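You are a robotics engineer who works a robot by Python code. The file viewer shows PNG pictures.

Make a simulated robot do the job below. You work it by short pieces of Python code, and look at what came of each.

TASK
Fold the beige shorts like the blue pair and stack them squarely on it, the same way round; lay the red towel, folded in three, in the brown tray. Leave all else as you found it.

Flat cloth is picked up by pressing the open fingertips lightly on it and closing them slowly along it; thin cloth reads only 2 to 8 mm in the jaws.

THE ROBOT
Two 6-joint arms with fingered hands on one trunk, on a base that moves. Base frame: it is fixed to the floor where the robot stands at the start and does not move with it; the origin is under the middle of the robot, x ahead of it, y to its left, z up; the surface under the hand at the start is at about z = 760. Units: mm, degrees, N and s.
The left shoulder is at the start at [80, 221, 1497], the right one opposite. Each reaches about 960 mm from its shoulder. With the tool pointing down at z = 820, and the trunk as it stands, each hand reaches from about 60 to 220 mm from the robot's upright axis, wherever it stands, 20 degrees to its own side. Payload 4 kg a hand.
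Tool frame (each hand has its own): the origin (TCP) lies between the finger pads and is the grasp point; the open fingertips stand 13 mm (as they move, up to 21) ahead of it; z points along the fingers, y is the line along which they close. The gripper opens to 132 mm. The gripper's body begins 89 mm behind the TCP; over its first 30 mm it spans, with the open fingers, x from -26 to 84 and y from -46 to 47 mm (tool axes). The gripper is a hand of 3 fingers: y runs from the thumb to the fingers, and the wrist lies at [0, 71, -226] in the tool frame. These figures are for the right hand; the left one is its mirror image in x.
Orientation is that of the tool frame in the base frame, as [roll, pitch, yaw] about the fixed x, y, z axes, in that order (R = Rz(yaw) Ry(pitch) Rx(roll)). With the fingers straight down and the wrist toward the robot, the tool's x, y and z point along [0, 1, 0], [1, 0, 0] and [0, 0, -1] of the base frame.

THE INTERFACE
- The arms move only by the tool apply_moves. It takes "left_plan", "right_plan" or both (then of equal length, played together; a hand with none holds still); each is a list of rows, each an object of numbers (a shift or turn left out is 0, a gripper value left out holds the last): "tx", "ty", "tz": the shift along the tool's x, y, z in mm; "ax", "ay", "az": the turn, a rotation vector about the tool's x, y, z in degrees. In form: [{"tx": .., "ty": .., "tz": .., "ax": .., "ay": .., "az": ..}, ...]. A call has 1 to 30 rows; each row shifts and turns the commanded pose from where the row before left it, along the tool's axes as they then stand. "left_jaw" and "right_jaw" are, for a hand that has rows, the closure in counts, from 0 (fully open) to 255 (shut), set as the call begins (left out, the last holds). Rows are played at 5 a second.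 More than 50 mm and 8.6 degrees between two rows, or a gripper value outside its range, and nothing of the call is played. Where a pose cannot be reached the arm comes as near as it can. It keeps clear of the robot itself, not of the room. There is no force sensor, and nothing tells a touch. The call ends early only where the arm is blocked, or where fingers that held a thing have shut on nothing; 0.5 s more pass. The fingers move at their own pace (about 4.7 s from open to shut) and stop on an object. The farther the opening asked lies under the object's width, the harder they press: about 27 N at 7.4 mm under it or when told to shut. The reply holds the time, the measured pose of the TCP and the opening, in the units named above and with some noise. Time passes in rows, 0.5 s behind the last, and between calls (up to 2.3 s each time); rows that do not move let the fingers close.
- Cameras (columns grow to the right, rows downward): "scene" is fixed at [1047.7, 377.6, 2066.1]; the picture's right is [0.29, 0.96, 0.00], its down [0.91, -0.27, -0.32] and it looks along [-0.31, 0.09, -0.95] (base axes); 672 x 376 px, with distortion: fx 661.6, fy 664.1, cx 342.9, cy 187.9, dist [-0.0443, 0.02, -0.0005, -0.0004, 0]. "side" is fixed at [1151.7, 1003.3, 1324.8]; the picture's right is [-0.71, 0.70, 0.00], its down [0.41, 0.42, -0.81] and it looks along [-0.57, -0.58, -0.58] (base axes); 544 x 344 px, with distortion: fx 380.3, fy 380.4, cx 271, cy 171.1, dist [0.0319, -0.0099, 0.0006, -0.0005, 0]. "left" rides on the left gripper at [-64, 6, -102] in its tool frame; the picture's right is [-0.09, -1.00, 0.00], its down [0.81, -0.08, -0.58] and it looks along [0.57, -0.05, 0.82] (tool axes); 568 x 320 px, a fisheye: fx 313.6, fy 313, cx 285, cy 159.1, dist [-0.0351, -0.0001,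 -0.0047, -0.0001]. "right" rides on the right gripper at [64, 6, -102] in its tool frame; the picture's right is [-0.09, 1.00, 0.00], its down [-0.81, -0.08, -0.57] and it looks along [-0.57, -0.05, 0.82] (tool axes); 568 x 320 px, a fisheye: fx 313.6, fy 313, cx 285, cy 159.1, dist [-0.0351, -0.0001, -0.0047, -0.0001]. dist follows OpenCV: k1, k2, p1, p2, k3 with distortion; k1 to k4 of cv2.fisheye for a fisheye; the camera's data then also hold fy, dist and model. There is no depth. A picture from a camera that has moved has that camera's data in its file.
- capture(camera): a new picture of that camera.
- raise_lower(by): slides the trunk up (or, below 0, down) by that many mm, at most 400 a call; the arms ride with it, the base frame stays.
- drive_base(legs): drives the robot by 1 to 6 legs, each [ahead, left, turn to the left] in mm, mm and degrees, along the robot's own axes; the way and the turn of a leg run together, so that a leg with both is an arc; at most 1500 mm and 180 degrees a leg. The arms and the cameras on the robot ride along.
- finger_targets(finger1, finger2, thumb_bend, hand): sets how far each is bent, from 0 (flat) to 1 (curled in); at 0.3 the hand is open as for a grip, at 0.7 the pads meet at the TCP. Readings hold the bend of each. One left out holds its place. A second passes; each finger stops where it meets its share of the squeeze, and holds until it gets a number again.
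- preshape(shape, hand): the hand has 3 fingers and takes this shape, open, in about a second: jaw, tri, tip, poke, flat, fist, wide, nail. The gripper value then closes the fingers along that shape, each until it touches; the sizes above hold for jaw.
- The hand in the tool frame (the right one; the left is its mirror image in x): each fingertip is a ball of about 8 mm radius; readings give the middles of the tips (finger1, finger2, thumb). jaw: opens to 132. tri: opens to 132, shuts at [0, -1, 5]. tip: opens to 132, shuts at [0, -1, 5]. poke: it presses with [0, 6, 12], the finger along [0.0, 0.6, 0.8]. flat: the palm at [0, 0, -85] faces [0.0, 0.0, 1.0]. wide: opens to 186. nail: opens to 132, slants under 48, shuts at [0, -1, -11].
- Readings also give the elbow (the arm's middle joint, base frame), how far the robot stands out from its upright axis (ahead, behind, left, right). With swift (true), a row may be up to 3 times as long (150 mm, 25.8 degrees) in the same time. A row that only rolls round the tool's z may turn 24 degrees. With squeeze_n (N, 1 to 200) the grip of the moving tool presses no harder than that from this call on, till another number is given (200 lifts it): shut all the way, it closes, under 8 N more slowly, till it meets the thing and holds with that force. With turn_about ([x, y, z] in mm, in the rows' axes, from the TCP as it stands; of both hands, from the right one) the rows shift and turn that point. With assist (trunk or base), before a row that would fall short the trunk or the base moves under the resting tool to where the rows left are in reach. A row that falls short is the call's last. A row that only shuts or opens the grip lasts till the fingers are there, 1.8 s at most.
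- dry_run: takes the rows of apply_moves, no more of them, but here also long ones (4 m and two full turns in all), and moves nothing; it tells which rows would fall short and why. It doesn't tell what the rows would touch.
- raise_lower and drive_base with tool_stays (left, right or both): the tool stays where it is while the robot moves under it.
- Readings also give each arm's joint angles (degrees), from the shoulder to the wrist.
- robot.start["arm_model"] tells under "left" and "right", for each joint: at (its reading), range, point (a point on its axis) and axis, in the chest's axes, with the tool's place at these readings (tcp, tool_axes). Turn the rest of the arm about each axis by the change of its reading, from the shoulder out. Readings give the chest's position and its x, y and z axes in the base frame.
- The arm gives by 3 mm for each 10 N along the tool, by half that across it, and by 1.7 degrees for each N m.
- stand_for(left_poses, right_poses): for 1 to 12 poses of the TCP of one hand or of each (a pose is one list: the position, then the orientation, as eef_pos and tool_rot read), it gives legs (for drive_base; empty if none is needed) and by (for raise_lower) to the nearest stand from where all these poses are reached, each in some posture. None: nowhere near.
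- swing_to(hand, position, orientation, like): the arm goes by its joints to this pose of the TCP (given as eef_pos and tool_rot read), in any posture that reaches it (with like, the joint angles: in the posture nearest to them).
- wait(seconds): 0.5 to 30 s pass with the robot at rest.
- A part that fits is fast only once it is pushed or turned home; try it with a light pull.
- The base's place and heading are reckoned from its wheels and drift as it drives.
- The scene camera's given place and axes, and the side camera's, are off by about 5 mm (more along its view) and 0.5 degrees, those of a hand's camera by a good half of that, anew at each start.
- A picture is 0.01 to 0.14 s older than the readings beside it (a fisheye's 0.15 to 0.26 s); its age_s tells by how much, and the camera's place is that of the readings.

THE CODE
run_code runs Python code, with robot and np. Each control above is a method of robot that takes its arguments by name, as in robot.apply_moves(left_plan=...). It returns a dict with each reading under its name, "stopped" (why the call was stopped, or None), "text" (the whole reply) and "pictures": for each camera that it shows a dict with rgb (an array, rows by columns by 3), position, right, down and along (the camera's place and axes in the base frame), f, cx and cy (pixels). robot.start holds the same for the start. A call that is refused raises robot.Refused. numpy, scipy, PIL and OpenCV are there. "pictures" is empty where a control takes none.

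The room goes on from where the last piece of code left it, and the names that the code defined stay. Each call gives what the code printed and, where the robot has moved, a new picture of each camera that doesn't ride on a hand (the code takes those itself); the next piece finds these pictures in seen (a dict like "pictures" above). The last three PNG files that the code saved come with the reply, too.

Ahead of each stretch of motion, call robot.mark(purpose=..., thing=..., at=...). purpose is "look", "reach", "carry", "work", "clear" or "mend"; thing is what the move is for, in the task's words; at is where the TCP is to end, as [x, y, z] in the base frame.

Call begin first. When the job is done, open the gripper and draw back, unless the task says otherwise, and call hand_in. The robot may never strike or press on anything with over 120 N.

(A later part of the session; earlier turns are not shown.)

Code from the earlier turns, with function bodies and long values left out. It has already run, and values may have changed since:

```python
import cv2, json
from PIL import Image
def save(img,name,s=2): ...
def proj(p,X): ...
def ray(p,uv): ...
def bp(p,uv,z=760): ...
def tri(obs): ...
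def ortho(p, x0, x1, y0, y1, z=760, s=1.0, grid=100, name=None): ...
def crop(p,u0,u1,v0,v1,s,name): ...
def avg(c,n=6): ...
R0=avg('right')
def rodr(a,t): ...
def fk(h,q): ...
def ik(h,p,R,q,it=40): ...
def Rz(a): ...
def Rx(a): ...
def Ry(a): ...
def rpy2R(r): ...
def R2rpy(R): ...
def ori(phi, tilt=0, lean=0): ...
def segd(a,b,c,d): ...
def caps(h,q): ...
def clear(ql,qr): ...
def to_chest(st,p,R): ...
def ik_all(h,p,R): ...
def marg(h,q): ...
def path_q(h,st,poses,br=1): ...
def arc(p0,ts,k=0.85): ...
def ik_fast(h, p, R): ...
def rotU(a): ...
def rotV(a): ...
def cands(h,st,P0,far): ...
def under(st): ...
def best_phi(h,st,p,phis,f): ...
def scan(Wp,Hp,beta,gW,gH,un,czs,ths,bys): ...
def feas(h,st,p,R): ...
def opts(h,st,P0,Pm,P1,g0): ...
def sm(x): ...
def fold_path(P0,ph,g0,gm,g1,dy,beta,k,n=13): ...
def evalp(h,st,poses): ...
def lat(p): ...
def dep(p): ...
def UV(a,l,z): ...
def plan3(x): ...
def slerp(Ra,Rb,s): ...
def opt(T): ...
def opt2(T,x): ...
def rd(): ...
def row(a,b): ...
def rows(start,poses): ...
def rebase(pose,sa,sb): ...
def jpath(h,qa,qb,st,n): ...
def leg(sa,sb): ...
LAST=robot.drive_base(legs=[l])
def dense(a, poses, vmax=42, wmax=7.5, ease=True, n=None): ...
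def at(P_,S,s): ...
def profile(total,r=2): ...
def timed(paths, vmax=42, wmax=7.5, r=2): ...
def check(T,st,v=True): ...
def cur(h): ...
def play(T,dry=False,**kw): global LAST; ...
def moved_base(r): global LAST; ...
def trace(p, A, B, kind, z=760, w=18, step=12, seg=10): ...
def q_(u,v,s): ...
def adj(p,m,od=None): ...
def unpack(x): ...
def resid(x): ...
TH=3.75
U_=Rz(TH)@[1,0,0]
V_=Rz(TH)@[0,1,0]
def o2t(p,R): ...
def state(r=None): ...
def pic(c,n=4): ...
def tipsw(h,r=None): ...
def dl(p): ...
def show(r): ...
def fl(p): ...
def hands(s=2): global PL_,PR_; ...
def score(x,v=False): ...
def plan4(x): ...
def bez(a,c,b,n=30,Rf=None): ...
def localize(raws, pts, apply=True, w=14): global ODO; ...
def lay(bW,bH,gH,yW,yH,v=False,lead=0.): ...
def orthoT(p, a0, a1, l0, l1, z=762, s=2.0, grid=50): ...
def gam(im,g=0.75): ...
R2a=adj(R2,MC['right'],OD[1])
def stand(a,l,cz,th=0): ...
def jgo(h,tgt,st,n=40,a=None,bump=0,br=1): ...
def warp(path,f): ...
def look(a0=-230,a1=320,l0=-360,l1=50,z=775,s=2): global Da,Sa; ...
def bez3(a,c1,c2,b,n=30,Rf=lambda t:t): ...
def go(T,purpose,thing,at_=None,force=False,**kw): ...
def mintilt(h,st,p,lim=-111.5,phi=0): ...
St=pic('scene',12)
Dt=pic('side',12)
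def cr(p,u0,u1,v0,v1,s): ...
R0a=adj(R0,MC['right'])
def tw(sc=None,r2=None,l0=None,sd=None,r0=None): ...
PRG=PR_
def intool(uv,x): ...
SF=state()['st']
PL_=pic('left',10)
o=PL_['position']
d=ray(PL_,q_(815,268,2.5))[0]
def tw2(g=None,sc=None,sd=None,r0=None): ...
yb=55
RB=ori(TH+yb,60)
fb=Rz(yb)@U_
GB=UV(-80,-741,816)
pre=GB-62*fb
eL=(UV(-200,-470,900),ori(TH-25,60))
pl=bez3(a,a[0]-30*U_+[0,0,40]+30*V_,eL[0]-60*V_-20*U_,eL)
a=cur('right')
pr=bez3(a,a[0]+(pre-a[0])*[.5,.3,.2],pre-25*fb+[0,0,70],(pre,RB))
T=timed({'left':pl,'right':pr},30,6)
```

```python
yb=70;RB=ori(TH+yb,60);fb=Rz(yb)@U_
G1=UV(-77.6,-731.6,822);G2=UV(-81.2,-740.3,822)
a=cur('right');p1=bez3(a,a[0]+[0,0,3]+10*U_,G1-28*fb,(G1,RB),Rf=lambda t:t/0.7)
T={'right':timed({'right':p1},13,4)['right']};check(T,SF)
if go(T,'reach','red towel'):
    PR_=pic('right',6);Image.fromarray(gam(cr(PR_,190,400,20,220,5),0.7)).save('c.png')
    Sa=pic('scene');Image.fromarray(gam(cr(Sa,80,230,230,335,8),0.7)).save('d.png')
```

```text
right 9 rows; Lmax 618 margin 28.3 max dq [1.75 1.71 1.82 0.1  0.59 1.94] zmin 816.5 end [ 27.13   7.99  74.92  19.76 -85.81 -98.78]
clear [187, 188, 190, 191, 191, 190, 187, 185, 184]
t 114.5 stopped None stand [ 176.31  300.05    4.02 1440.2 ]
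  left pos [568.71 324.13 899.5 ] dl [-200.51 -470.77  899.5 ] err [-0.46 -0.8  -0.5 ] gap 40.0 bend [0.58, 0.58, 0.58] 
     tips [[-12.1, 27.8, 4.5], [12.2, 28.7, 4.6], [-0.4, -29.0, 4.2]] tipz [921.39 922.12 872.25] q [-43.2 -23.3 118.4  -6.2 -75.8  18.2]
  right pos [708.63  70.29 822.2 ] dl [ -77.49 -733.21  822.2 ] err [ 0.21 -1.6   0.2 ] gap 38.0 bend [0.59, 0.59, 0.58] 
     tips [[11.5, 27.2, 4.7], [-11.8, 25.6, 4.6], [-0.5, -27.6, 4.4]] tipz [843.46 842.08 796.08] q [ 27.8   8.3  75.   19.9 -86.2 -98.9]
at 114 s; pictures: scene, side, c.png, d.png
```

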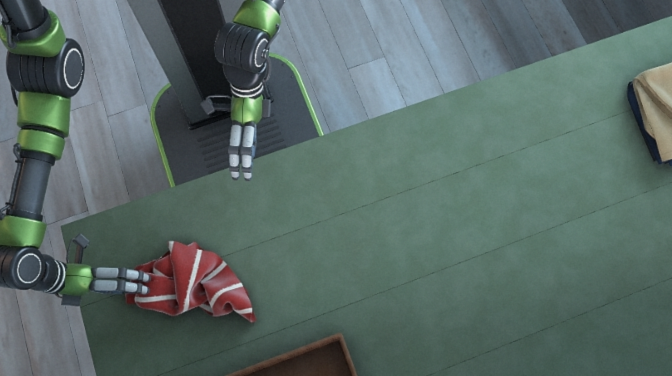

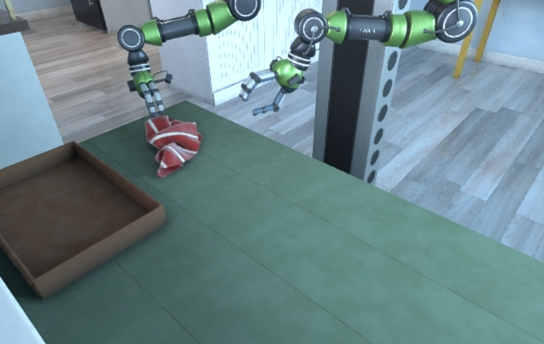

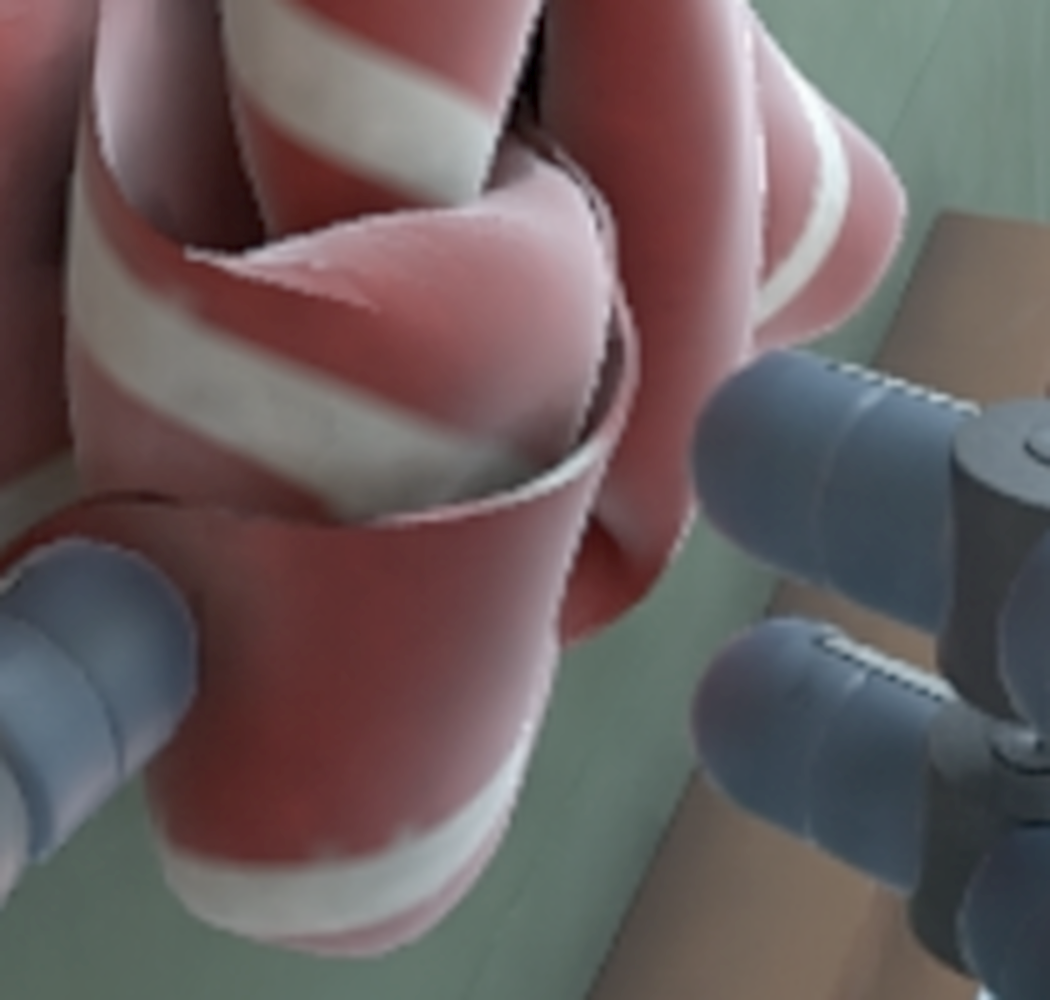

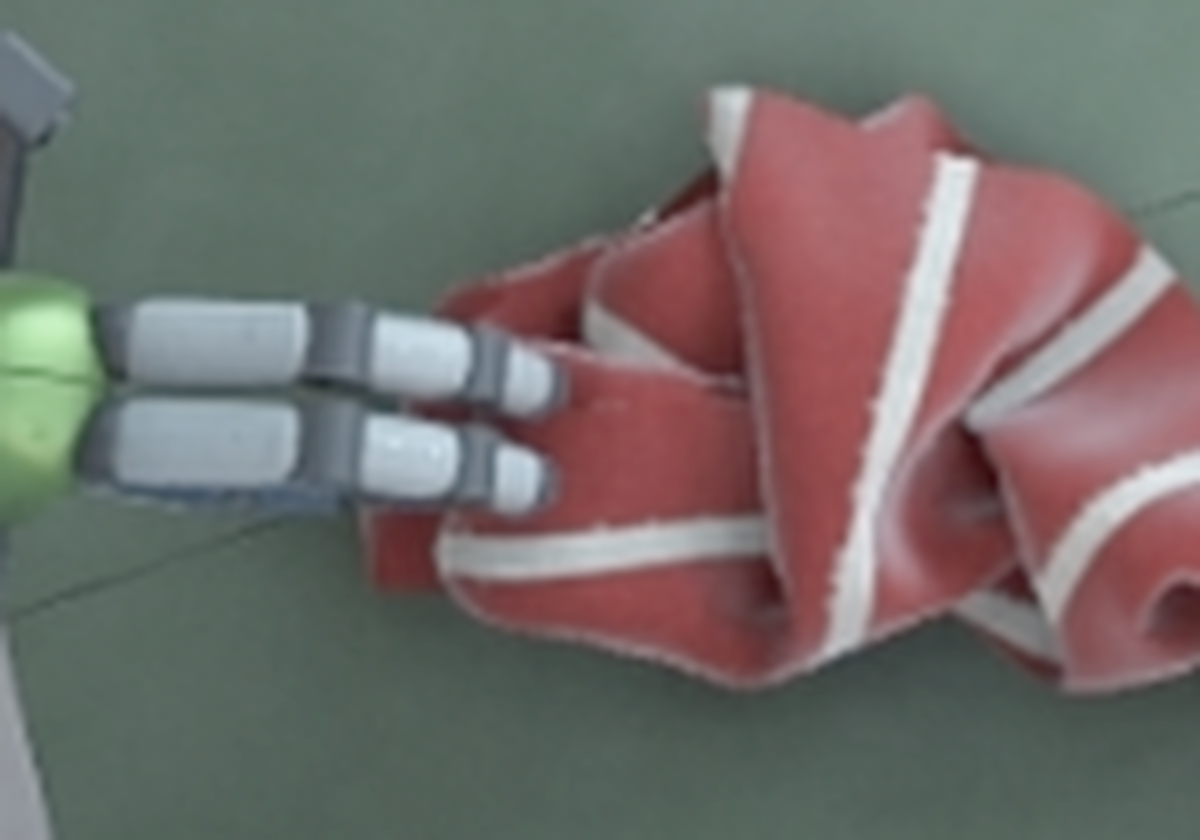

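```python
PRb=PR_
a=cur('right');e=(a[0]-32*fb-[0,0,6],a[1])
T=timed({'right':bez3(a,a[0]-12*fb,e[0]+6*fb+[0,0,3],e)},12,4,r=1)
if go(T,'mend','red towel'):
    PR_=pic('right',8);Image.fromarray(gam(cr(PR_,190,400,0,200,6),0.7)).save('c.png')
    Sa=pic('scene',8);Image.fromarray(gam(cr(Sa,80,230,230,335,8),0.7)).save('d.png')
```

```text
t 115.7 stopped None stand [ 176.31  300.05    4.02 1440.2 ]
  left pos [568.81 324.03 899.5 ] dl [-200.42 -470.87  899.5 ] err [-0.36 -0.9  -0.5 ] gap 40.0 bend [0.58, 0.58, 0.58] 
     tips [[-12.1, 27.8, 4.5], [12.2, 28.7, 4.6], [-0.4, -29.0, 4.2]] tipz [921.39 922.12 872.25] q [-43.2 -23.3 118.4  -6.2 -75.8  18.2]
  right pos [699.5   40.01 815.7 ] dl [ -88.58 -762.83  815.7 ] err [ 0.04 -1.16 -0.3 ] gap 38.0 bend [0.59, 0.59, 0.58] 
     tips [[11.5, 27.2, 4.7], [-11.8, 25.6, 4.6], [-0.5, -27.6, 4.4]] tipz [836.96 835.58 789.58] q [  32.     9.4   72.5   19.8  -86.2 -103.4]
at 116 s; pictures: scene, side, c.png, d.png
```

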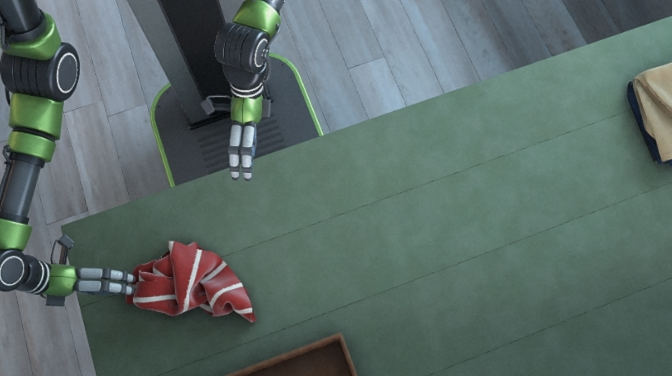

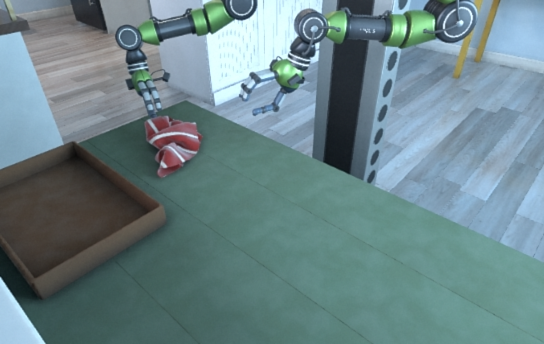

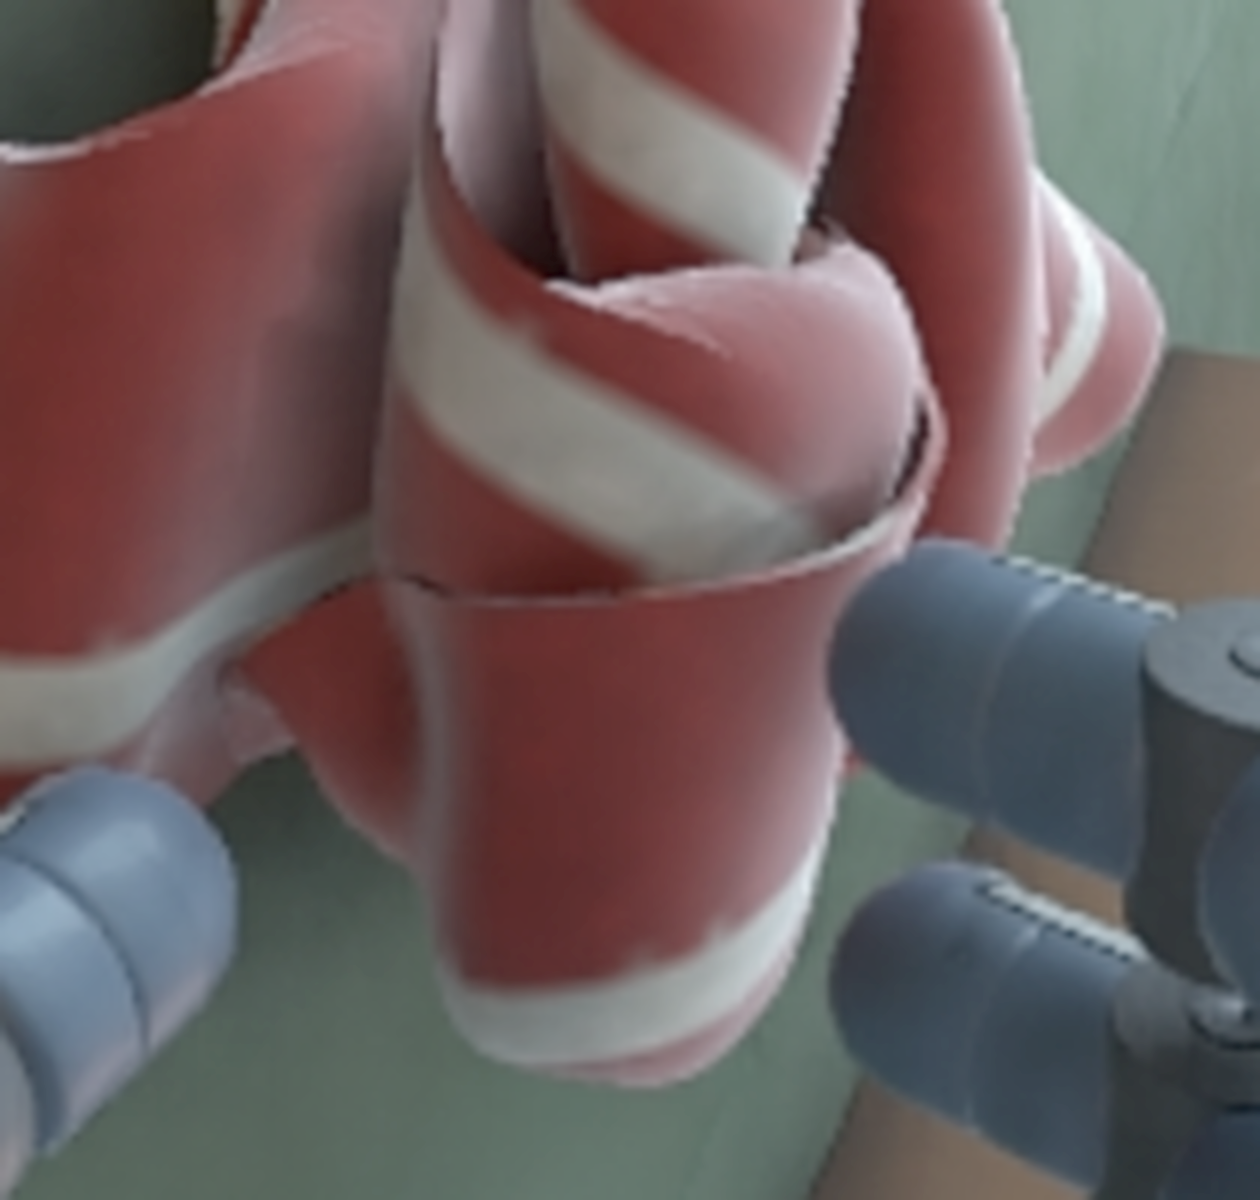

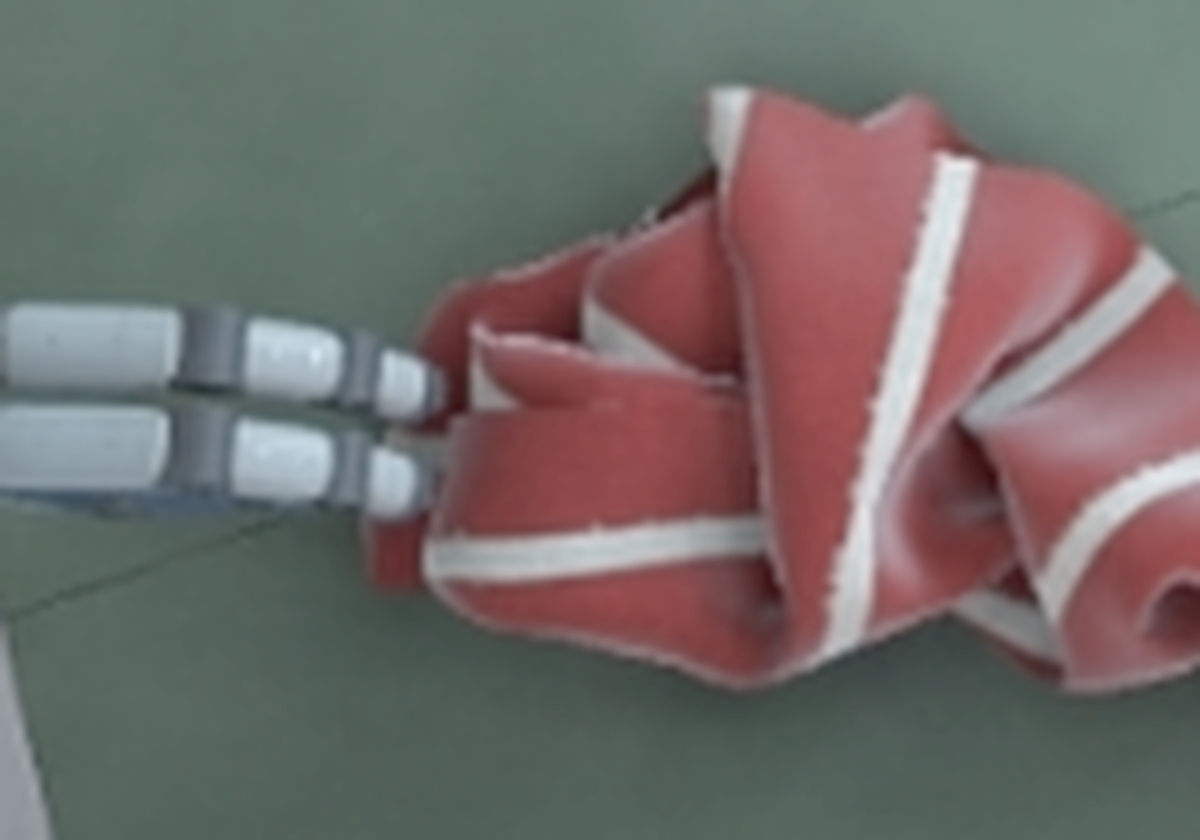

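```python
s=state(); print(s['st']); 
for h in ('left','right'):
    p,R=cur(h); print(h, np.round(dl(p),1) if callable(dl) else p)
import inspect
```

```text
(np.float64(176.31142749895693), np.float64(300.048576091807), np.float64(4.022210222555211), 1440.2)
left [-200. -470.  900.]
right [ -88.5 -761.7  816. ]
at 116 s; pictures: none, as the robot has not moved
```

```python
look(-260,160,-880,-440,785,2)
hands(2)
```

```text
at 116 s; pictures: o1.png, left.png, right.png
```

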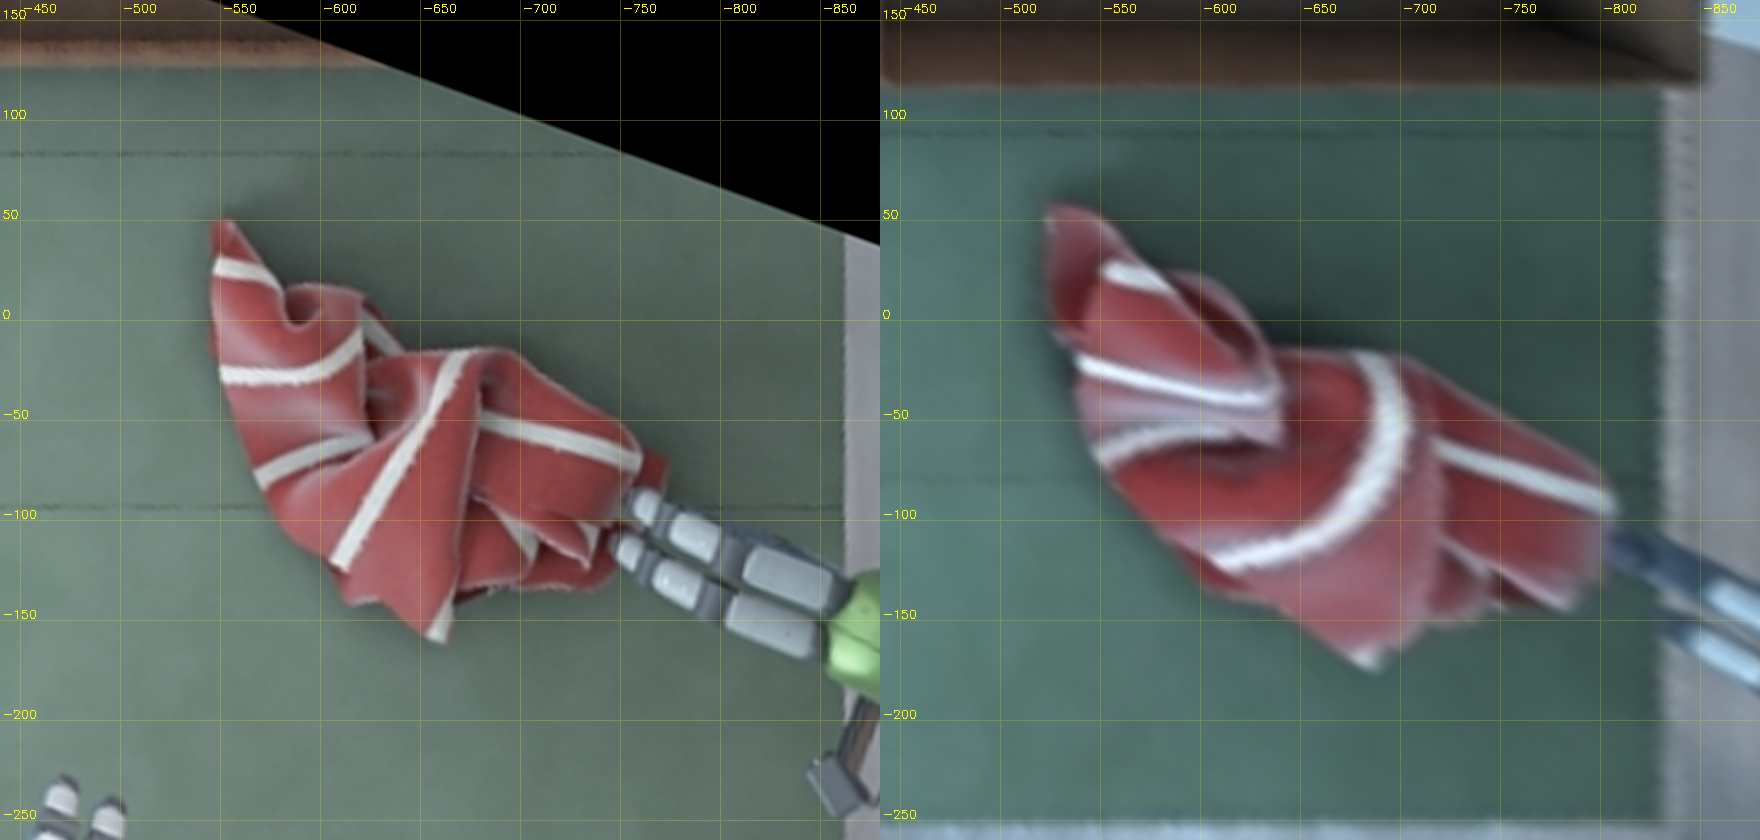

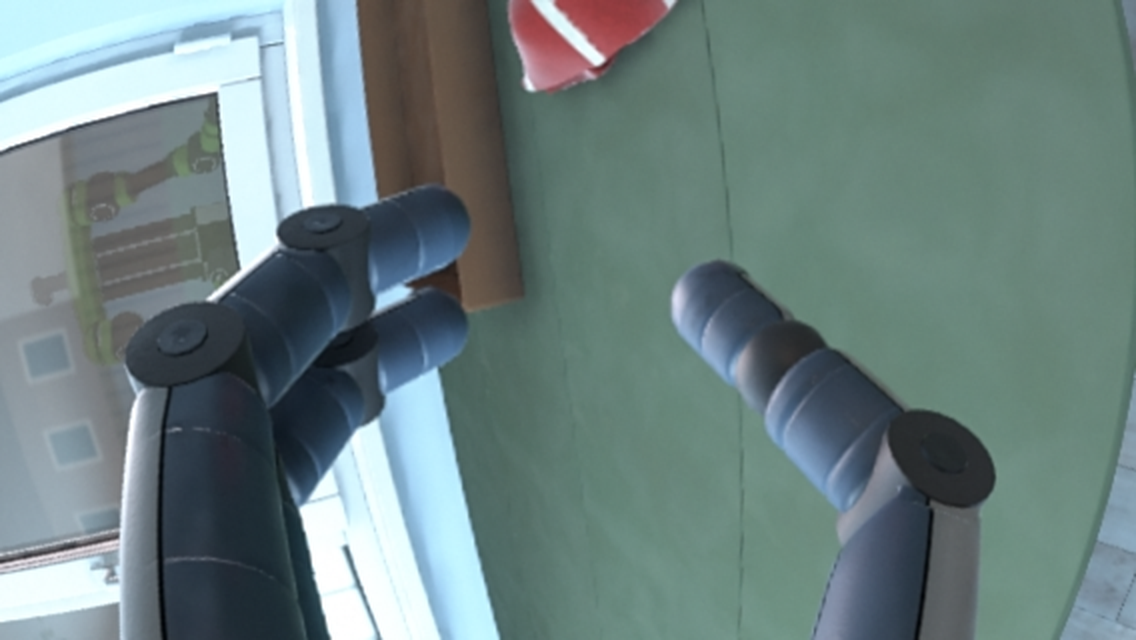

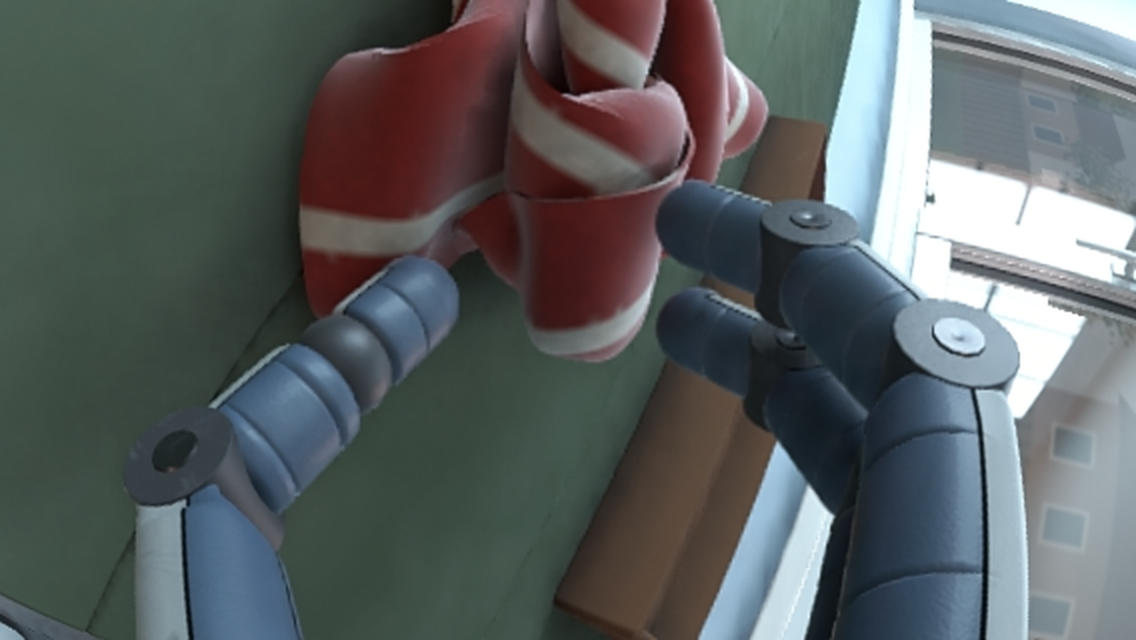

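```python
def rot(p,s=2):
    im=np.asarray(p['rgb']); im=cv2.resize(im,None,fx=s,fy=s,interpolation=cv2.INTER_CUBIC); return im
ims=[]
for nm in ('R0a','L0a','R2a','PRG','PRb'):
    p=globals()[nm]; print(nm,np.round(dl(np.array(p['position']))), np.round(proj(p,UV(-155,-655,785))))
    ims.append(rot(p,1.5))
Image.fromarray(np.vstack([np.hstack(ims[:2]),np.hstack(ims[2:4])])).save('a.png')
```

```text
R0a [-213. -642. 1045.] [359. -22.]
L0a [ -94. -645. 1058.] [514.  12.]
R2a [-153. -741. 1168.] [287.  46.]
PRG [-177. -658. 1069.] [-13.  61.]
PRb [-163. -788.  877.] [244. -96.]
at 116 s; pictures: a.png
```

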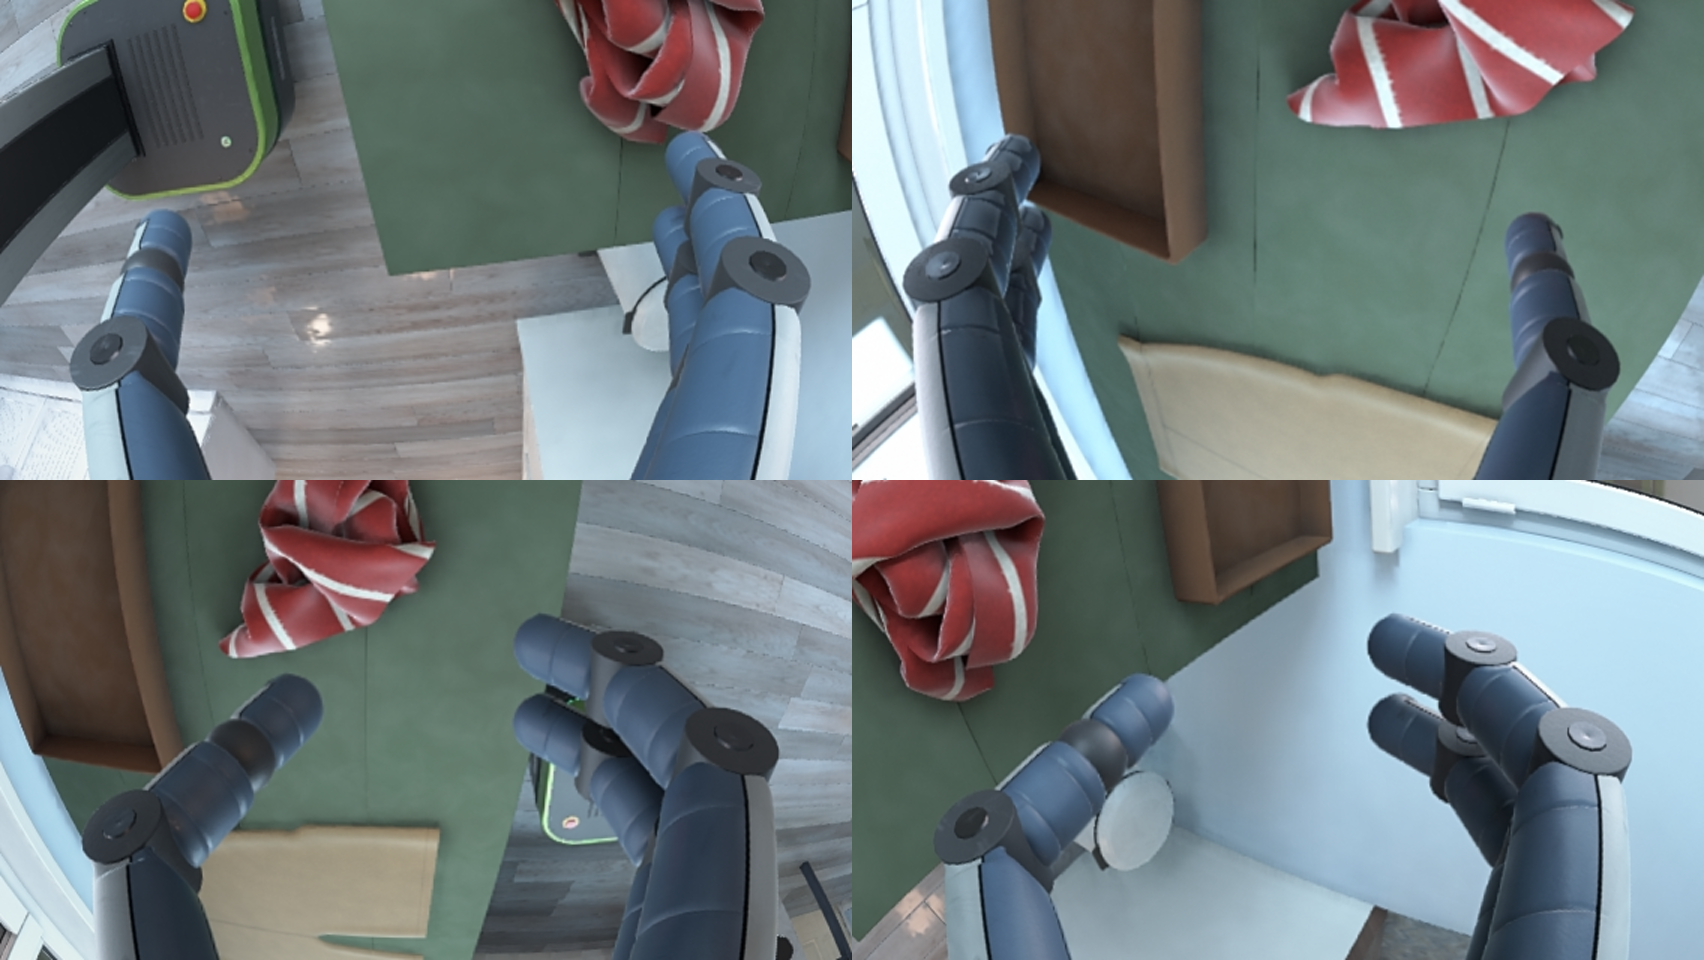

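```python
a=gam(cr(PRG,0,150,0,160,6)); b=gam(cr(R2a,160,310,0,160,6))
Image.fromarray(np.hstack([a,b])).save('a.png')
c=gam(cr(PR_,130,400,0,200,5)); c=np.rot90(c,1)
d=gam(cr(R0a,350,530,0,110,6))
Image.fromarray(np.ascontiguousarray(c)).save('b.png'); Image.fromarray(d).save('c.png')
```

```text
at 116 s; pictures: a.png, b.png, c.png
```

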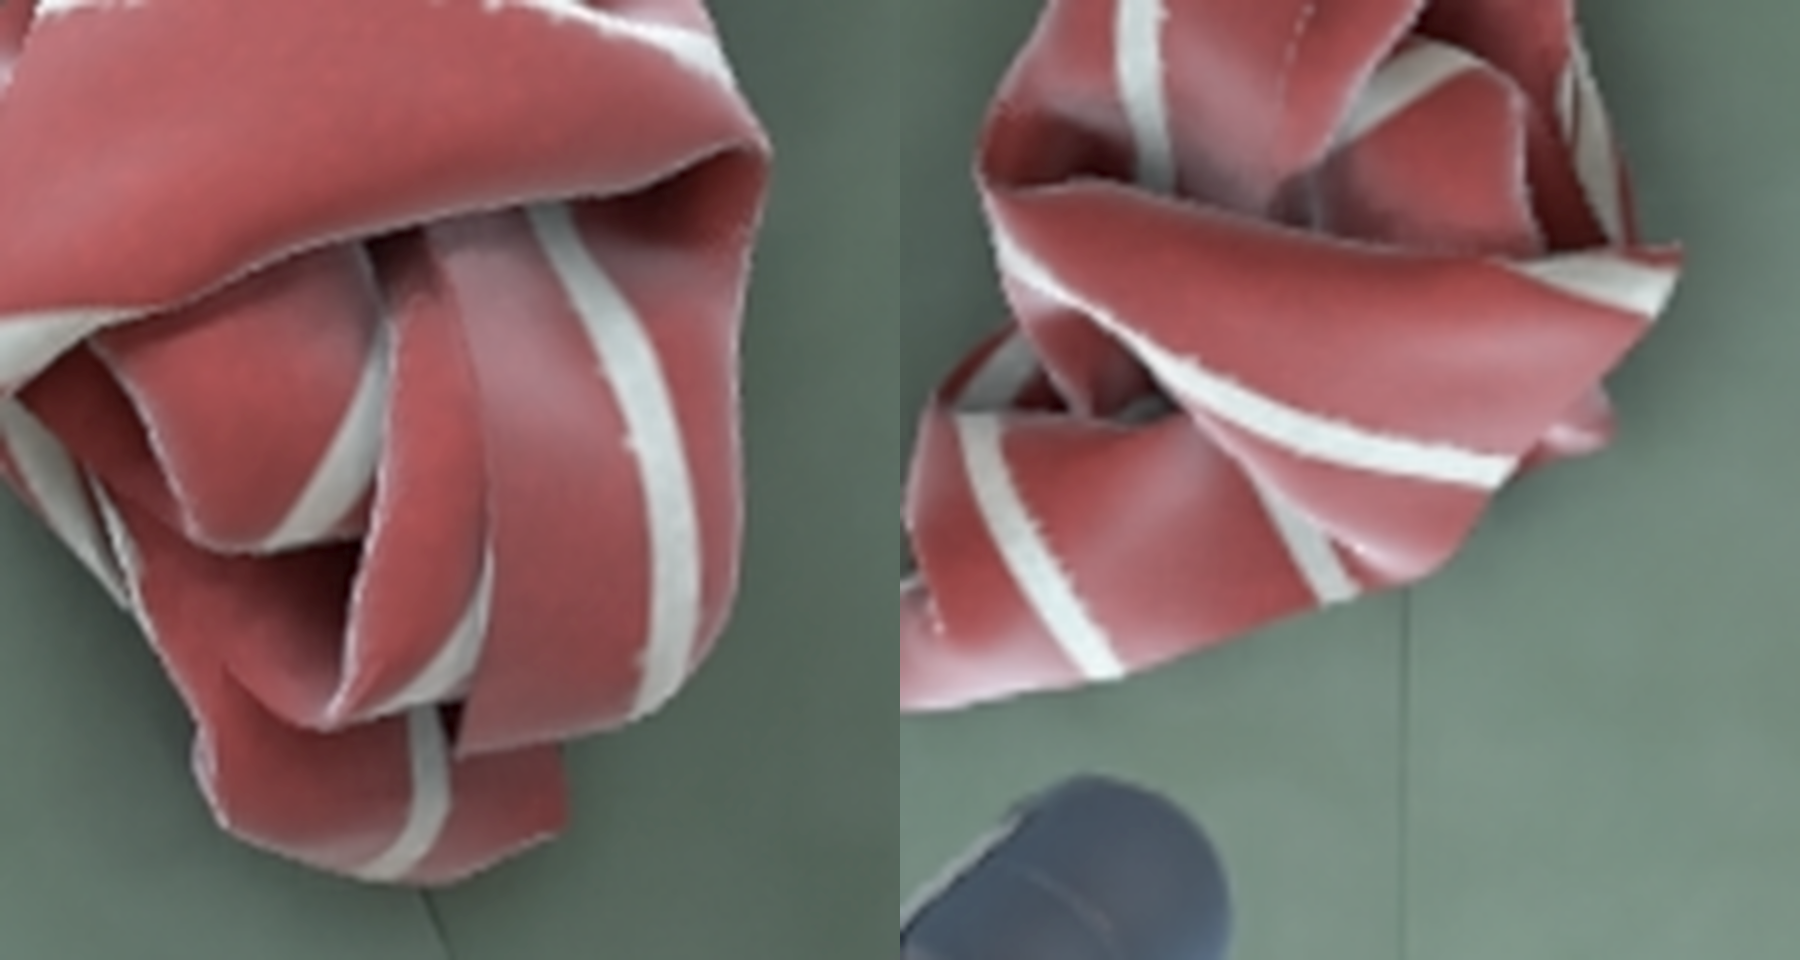

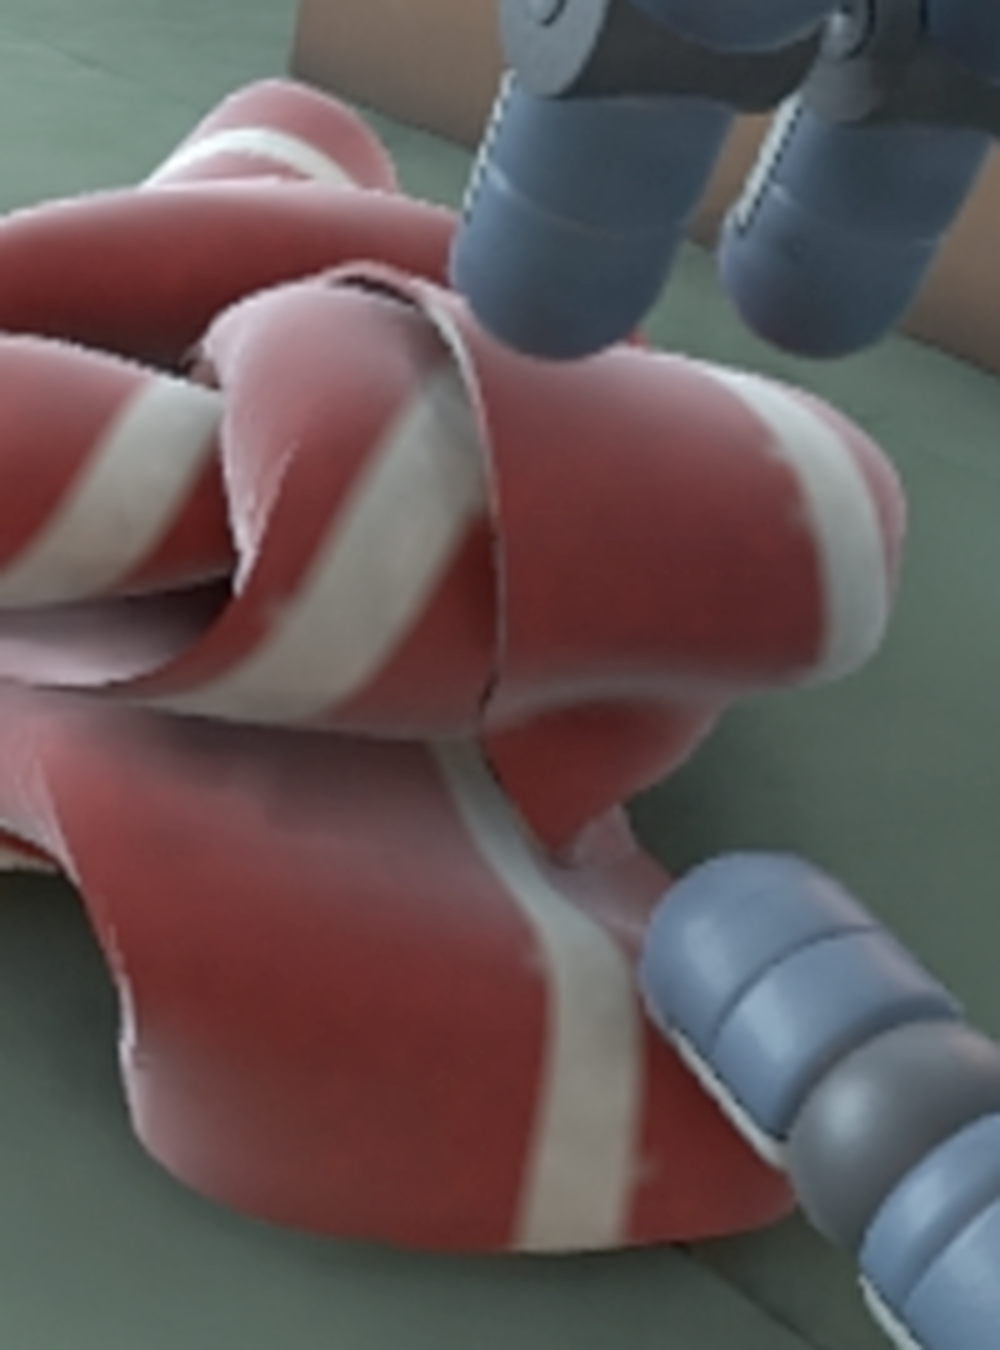

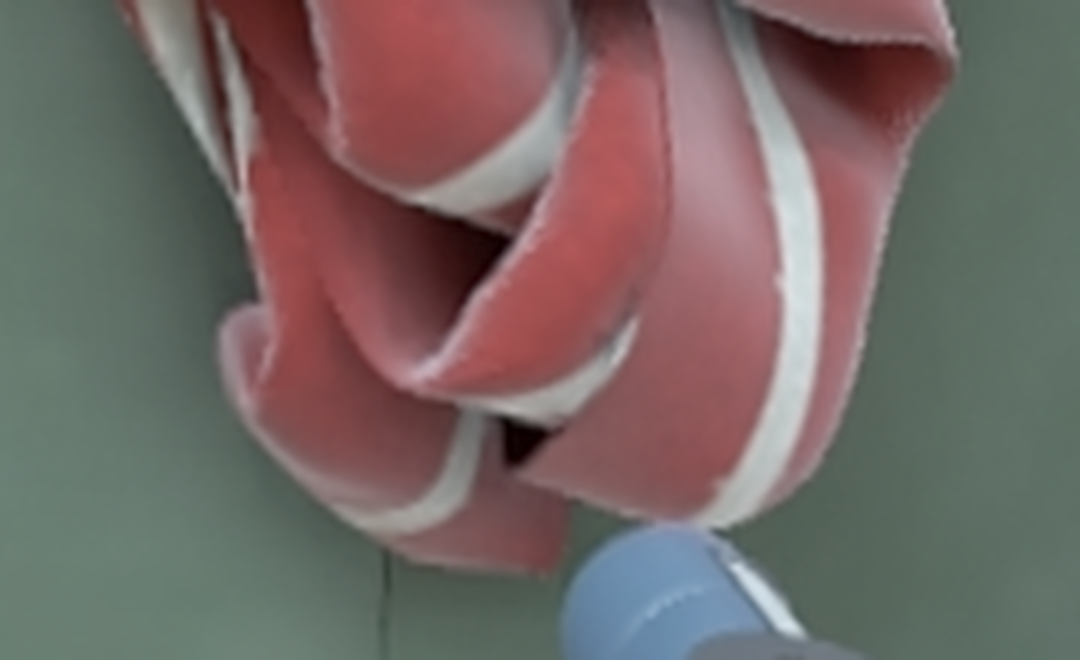

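```python
s=state();st=s['st']; print({k:(np.round(v,1) if not isinstance(v,tuple) else v) for k,v in s.items()})
print(LAST['text'])
RA=ori(TH-10,55)
XA=UV(-152,-655,792)
pre=(XA-RA[:,2]*62+[0,0,4],RA)
print(dl(pre[0]))
a=cur('left')
P=bez3(a,a[0]+(pre[0]-a[0])*0.4+[0,0,10],pre[0]-RA[:,2]*40,pre)
T=timed({'left':P},vmax=40)
Q=check(T,st)
play(T,dry=True)
```

```text
{'left': (array([568.81, 324.03, 899.5 ]), array([[ 0.36,  0.46,  0.81],
       [ 0.93, -0.18, -0.31],
       [-0.  ,  0.87, -0.5 ]])), 'left_q': array([-43.2, -23.3, 118.4,  -6.2, -75.8,  18.2]), 'right': (array([699.5 ,  40.01, 815.7 ]), array([[-0.96,  0.14,  0.24],
       [ 0.28,  0.48,  0.83],
       [ 0.  ,  0.87, -0.5 ]])), 'right_q': array([  32. ,    9.4,   72.5,   19.8,  -86.2, -103.4]), 'st': (np.float64(176.31142749895693), np.float64(300.048576091807), np.float64(4.022210222555211), 1440.2)}
time: 115.7
left_eef_pos: [568.3, 323.2, 899.5]
left_tool_rot: [119.8, 0.0, 68.3]
left_finger_gap: 40.0
left_shape: jaw
left_bend: [0.58, 0.58, 0.58]
left_fingertips: [[-12.1, 27.8, 4.5], [12.2, 28.7, 4.6], [-0.4, -29.0, 4.2]]
left_joint angles: [-43.2, -23.3, 0.0, 118.4, -6.2, -75.8, 18.2]
left_elbow: [152.0, 602.0, 1081.0]
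right_eef_pos: [696.4, 38.0, 815.7]
right_tool_rot: [119.9, -0.1, 163.2]
right_finger_gap: 38.0
right_shape: jaw
right_bend: [0.59, 0.59, 0.58]
right_fingertips: [[11.5, 27.2, 4.7], [-11.8, 25.6, 4.6], [-0.5, -27.6, 4.4]]
right_joint angles: [32.0, 9.4, 0.0, 72.5, 19.8, -86.2, -103.4]
right_elbow: [355.0, 42.0, 1077.0]
right joints allow a turn about the tool's z of: [90.0, -60.0]
trunk travel left (down, up): [-693.0, 147.0]
robot x, y, heading: [175.6, 302.8, 3.5]
stands out: [530.0, 290.0, 370.0, 510.0]
chest position: [176.0, 303.3, 1440.2]
chest axes: [[0.9978, 0.066, -0.0013], [-0.066, 0.9978, 0.0006], [0.0014, -0.0005, 1.0]]
[-202.02 -646.18  831.56]
left 7 rows; Lmax 589 margin 30.0 max dq [6.38 6.13 8.22 1.95 1.76 8.81] zmin 831.6 end [-65.74   4.76  82.73 -12.33 -79.14  56.92]
clear [183, 155, 114, 73, 34, 15, 13]
every row is in reach
left fingertips at the last pose, as now bent (base frame): [[595.0, 133.0, 851.0], [598.0, 157.0, 851.0], [563.0, 149.0, 805.0]]
at 116 s; pictures: scene, side
```

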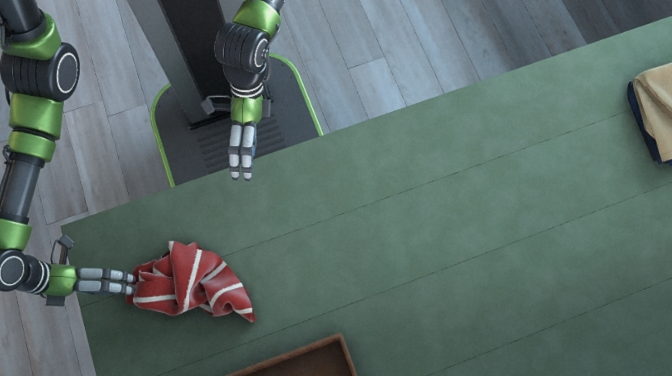

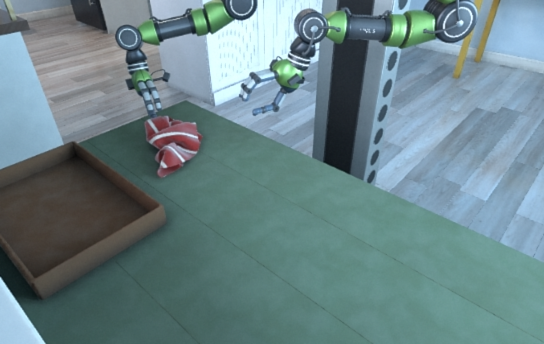

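```python
RA=ori(TH-15,55)
pre=(XA-RA[:,2]*62+[0,0,2],RA)
a=cur('left')
P=bez3(a,a[0]+(pre[0]-a[0])*0.4+[0,0,10],pre[0]-RA[:,2]*40,pre)
b=cur('right'); tb=(UV(-100,-800,880),ori(TH+70,60))
PRr=bez3(b,b[0]-fb*25+[0,0,12],tb[0]-[0,0,20],tb)
T=timed({'left':P,'right':PRr},vmax=40)
Q=check(T,st)
go(T,'reach','red towel (free corner)')
hands(2)
```

```text
left 7 rows; Lmax 581 margin 29.9 max dq [6.01 5.65 7.69 1.71 1.4  7.69] zmin 829.6 end [-64.26   2.68  84.87 -11.32 -77.85  50.45]
right 7 rows; Lmax 622 margin 17.2 max dq [1.22 0.08 2.43 0.12 2.6  0.62] zmin 818.3 end [  36.38    9.31   83.01   19.19  -97.76 -104.37]
clear [184, 159, 123, 87, 53, 36, 35]
t 117.5 stopped None stand [ 176.31  300.05    4.02 1440.2 ]
  left pos [579.08 151.51 828.9 ] dl [-201.45 -643.69  828.9 ] err [-0.27 -1.86 -0.66] gap 40.0 bend [0.58, 0.58, 0.58] 
     tips [[-12.1, 27.8, 4.5], [12.2, 28.7, 4.6], [-0.4, -29.0, 4.2]] tipz [849.01 849.78 802.76] q [-64.7   3.3  84.5 -11.7 -78.2  50.6]
  right pos [690.86   0.53 879.9 ] dl [ -99.78 -801.66  879.9 ] err [ 0.33 -1.65 -0.1 ] gap 38.0 bend [0.59, 0.59, 0.58] 
     tips [[11.5, 27.2, 4.7], [-11.8, 25.6, 4.6], [-0.5, -27.6, 4.4]] tipz [901.13 899.75 853.8 ] q [  36.9    9.5   83.2   19.4  -98.1 -104.4]
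at 118 s; pictures: scene, side, left.png, right.png
```

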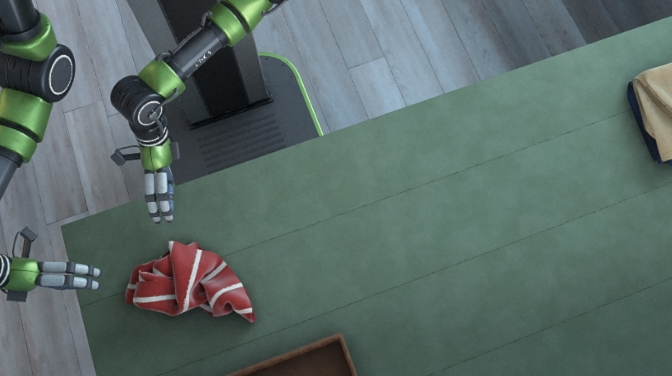

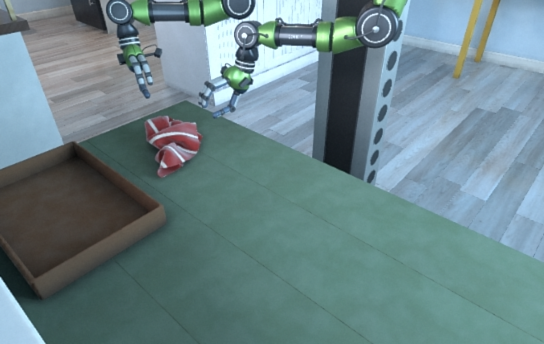

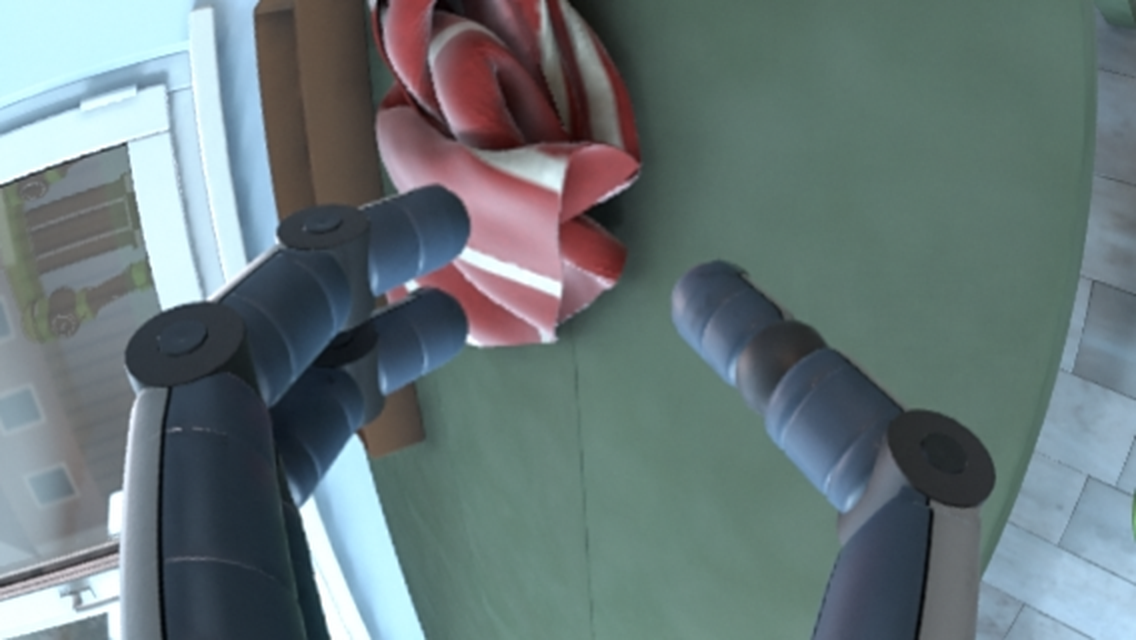

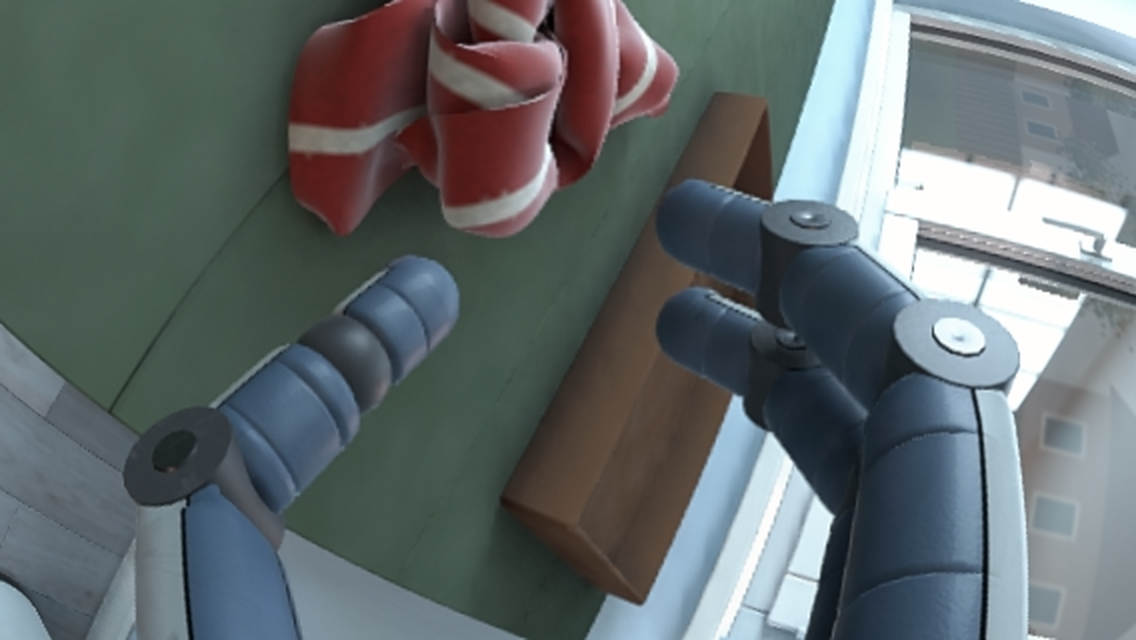

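```python
PL1=pic('left',8);PR1=pic('right',8)
c=np.rot90(gam(cr(PL1,170,340,0,190,7)),-1)
d=np.rot90(gam(cr(PR1,130,350,0,135,7)),1)
Image.fromarray(np.ascontiguousarray(c)).save('a.png');Image.fromarray(np.ascontiguousarray(d)).save('b.png')
print(dl(np.array(PL1['position'])),dl(np.array(PR1['position'])))
```

```text
[-293.94 -686.17  892.58] [-185.79 -856.92  934.39]
at 118 s; pictures: a.png, b.png
```

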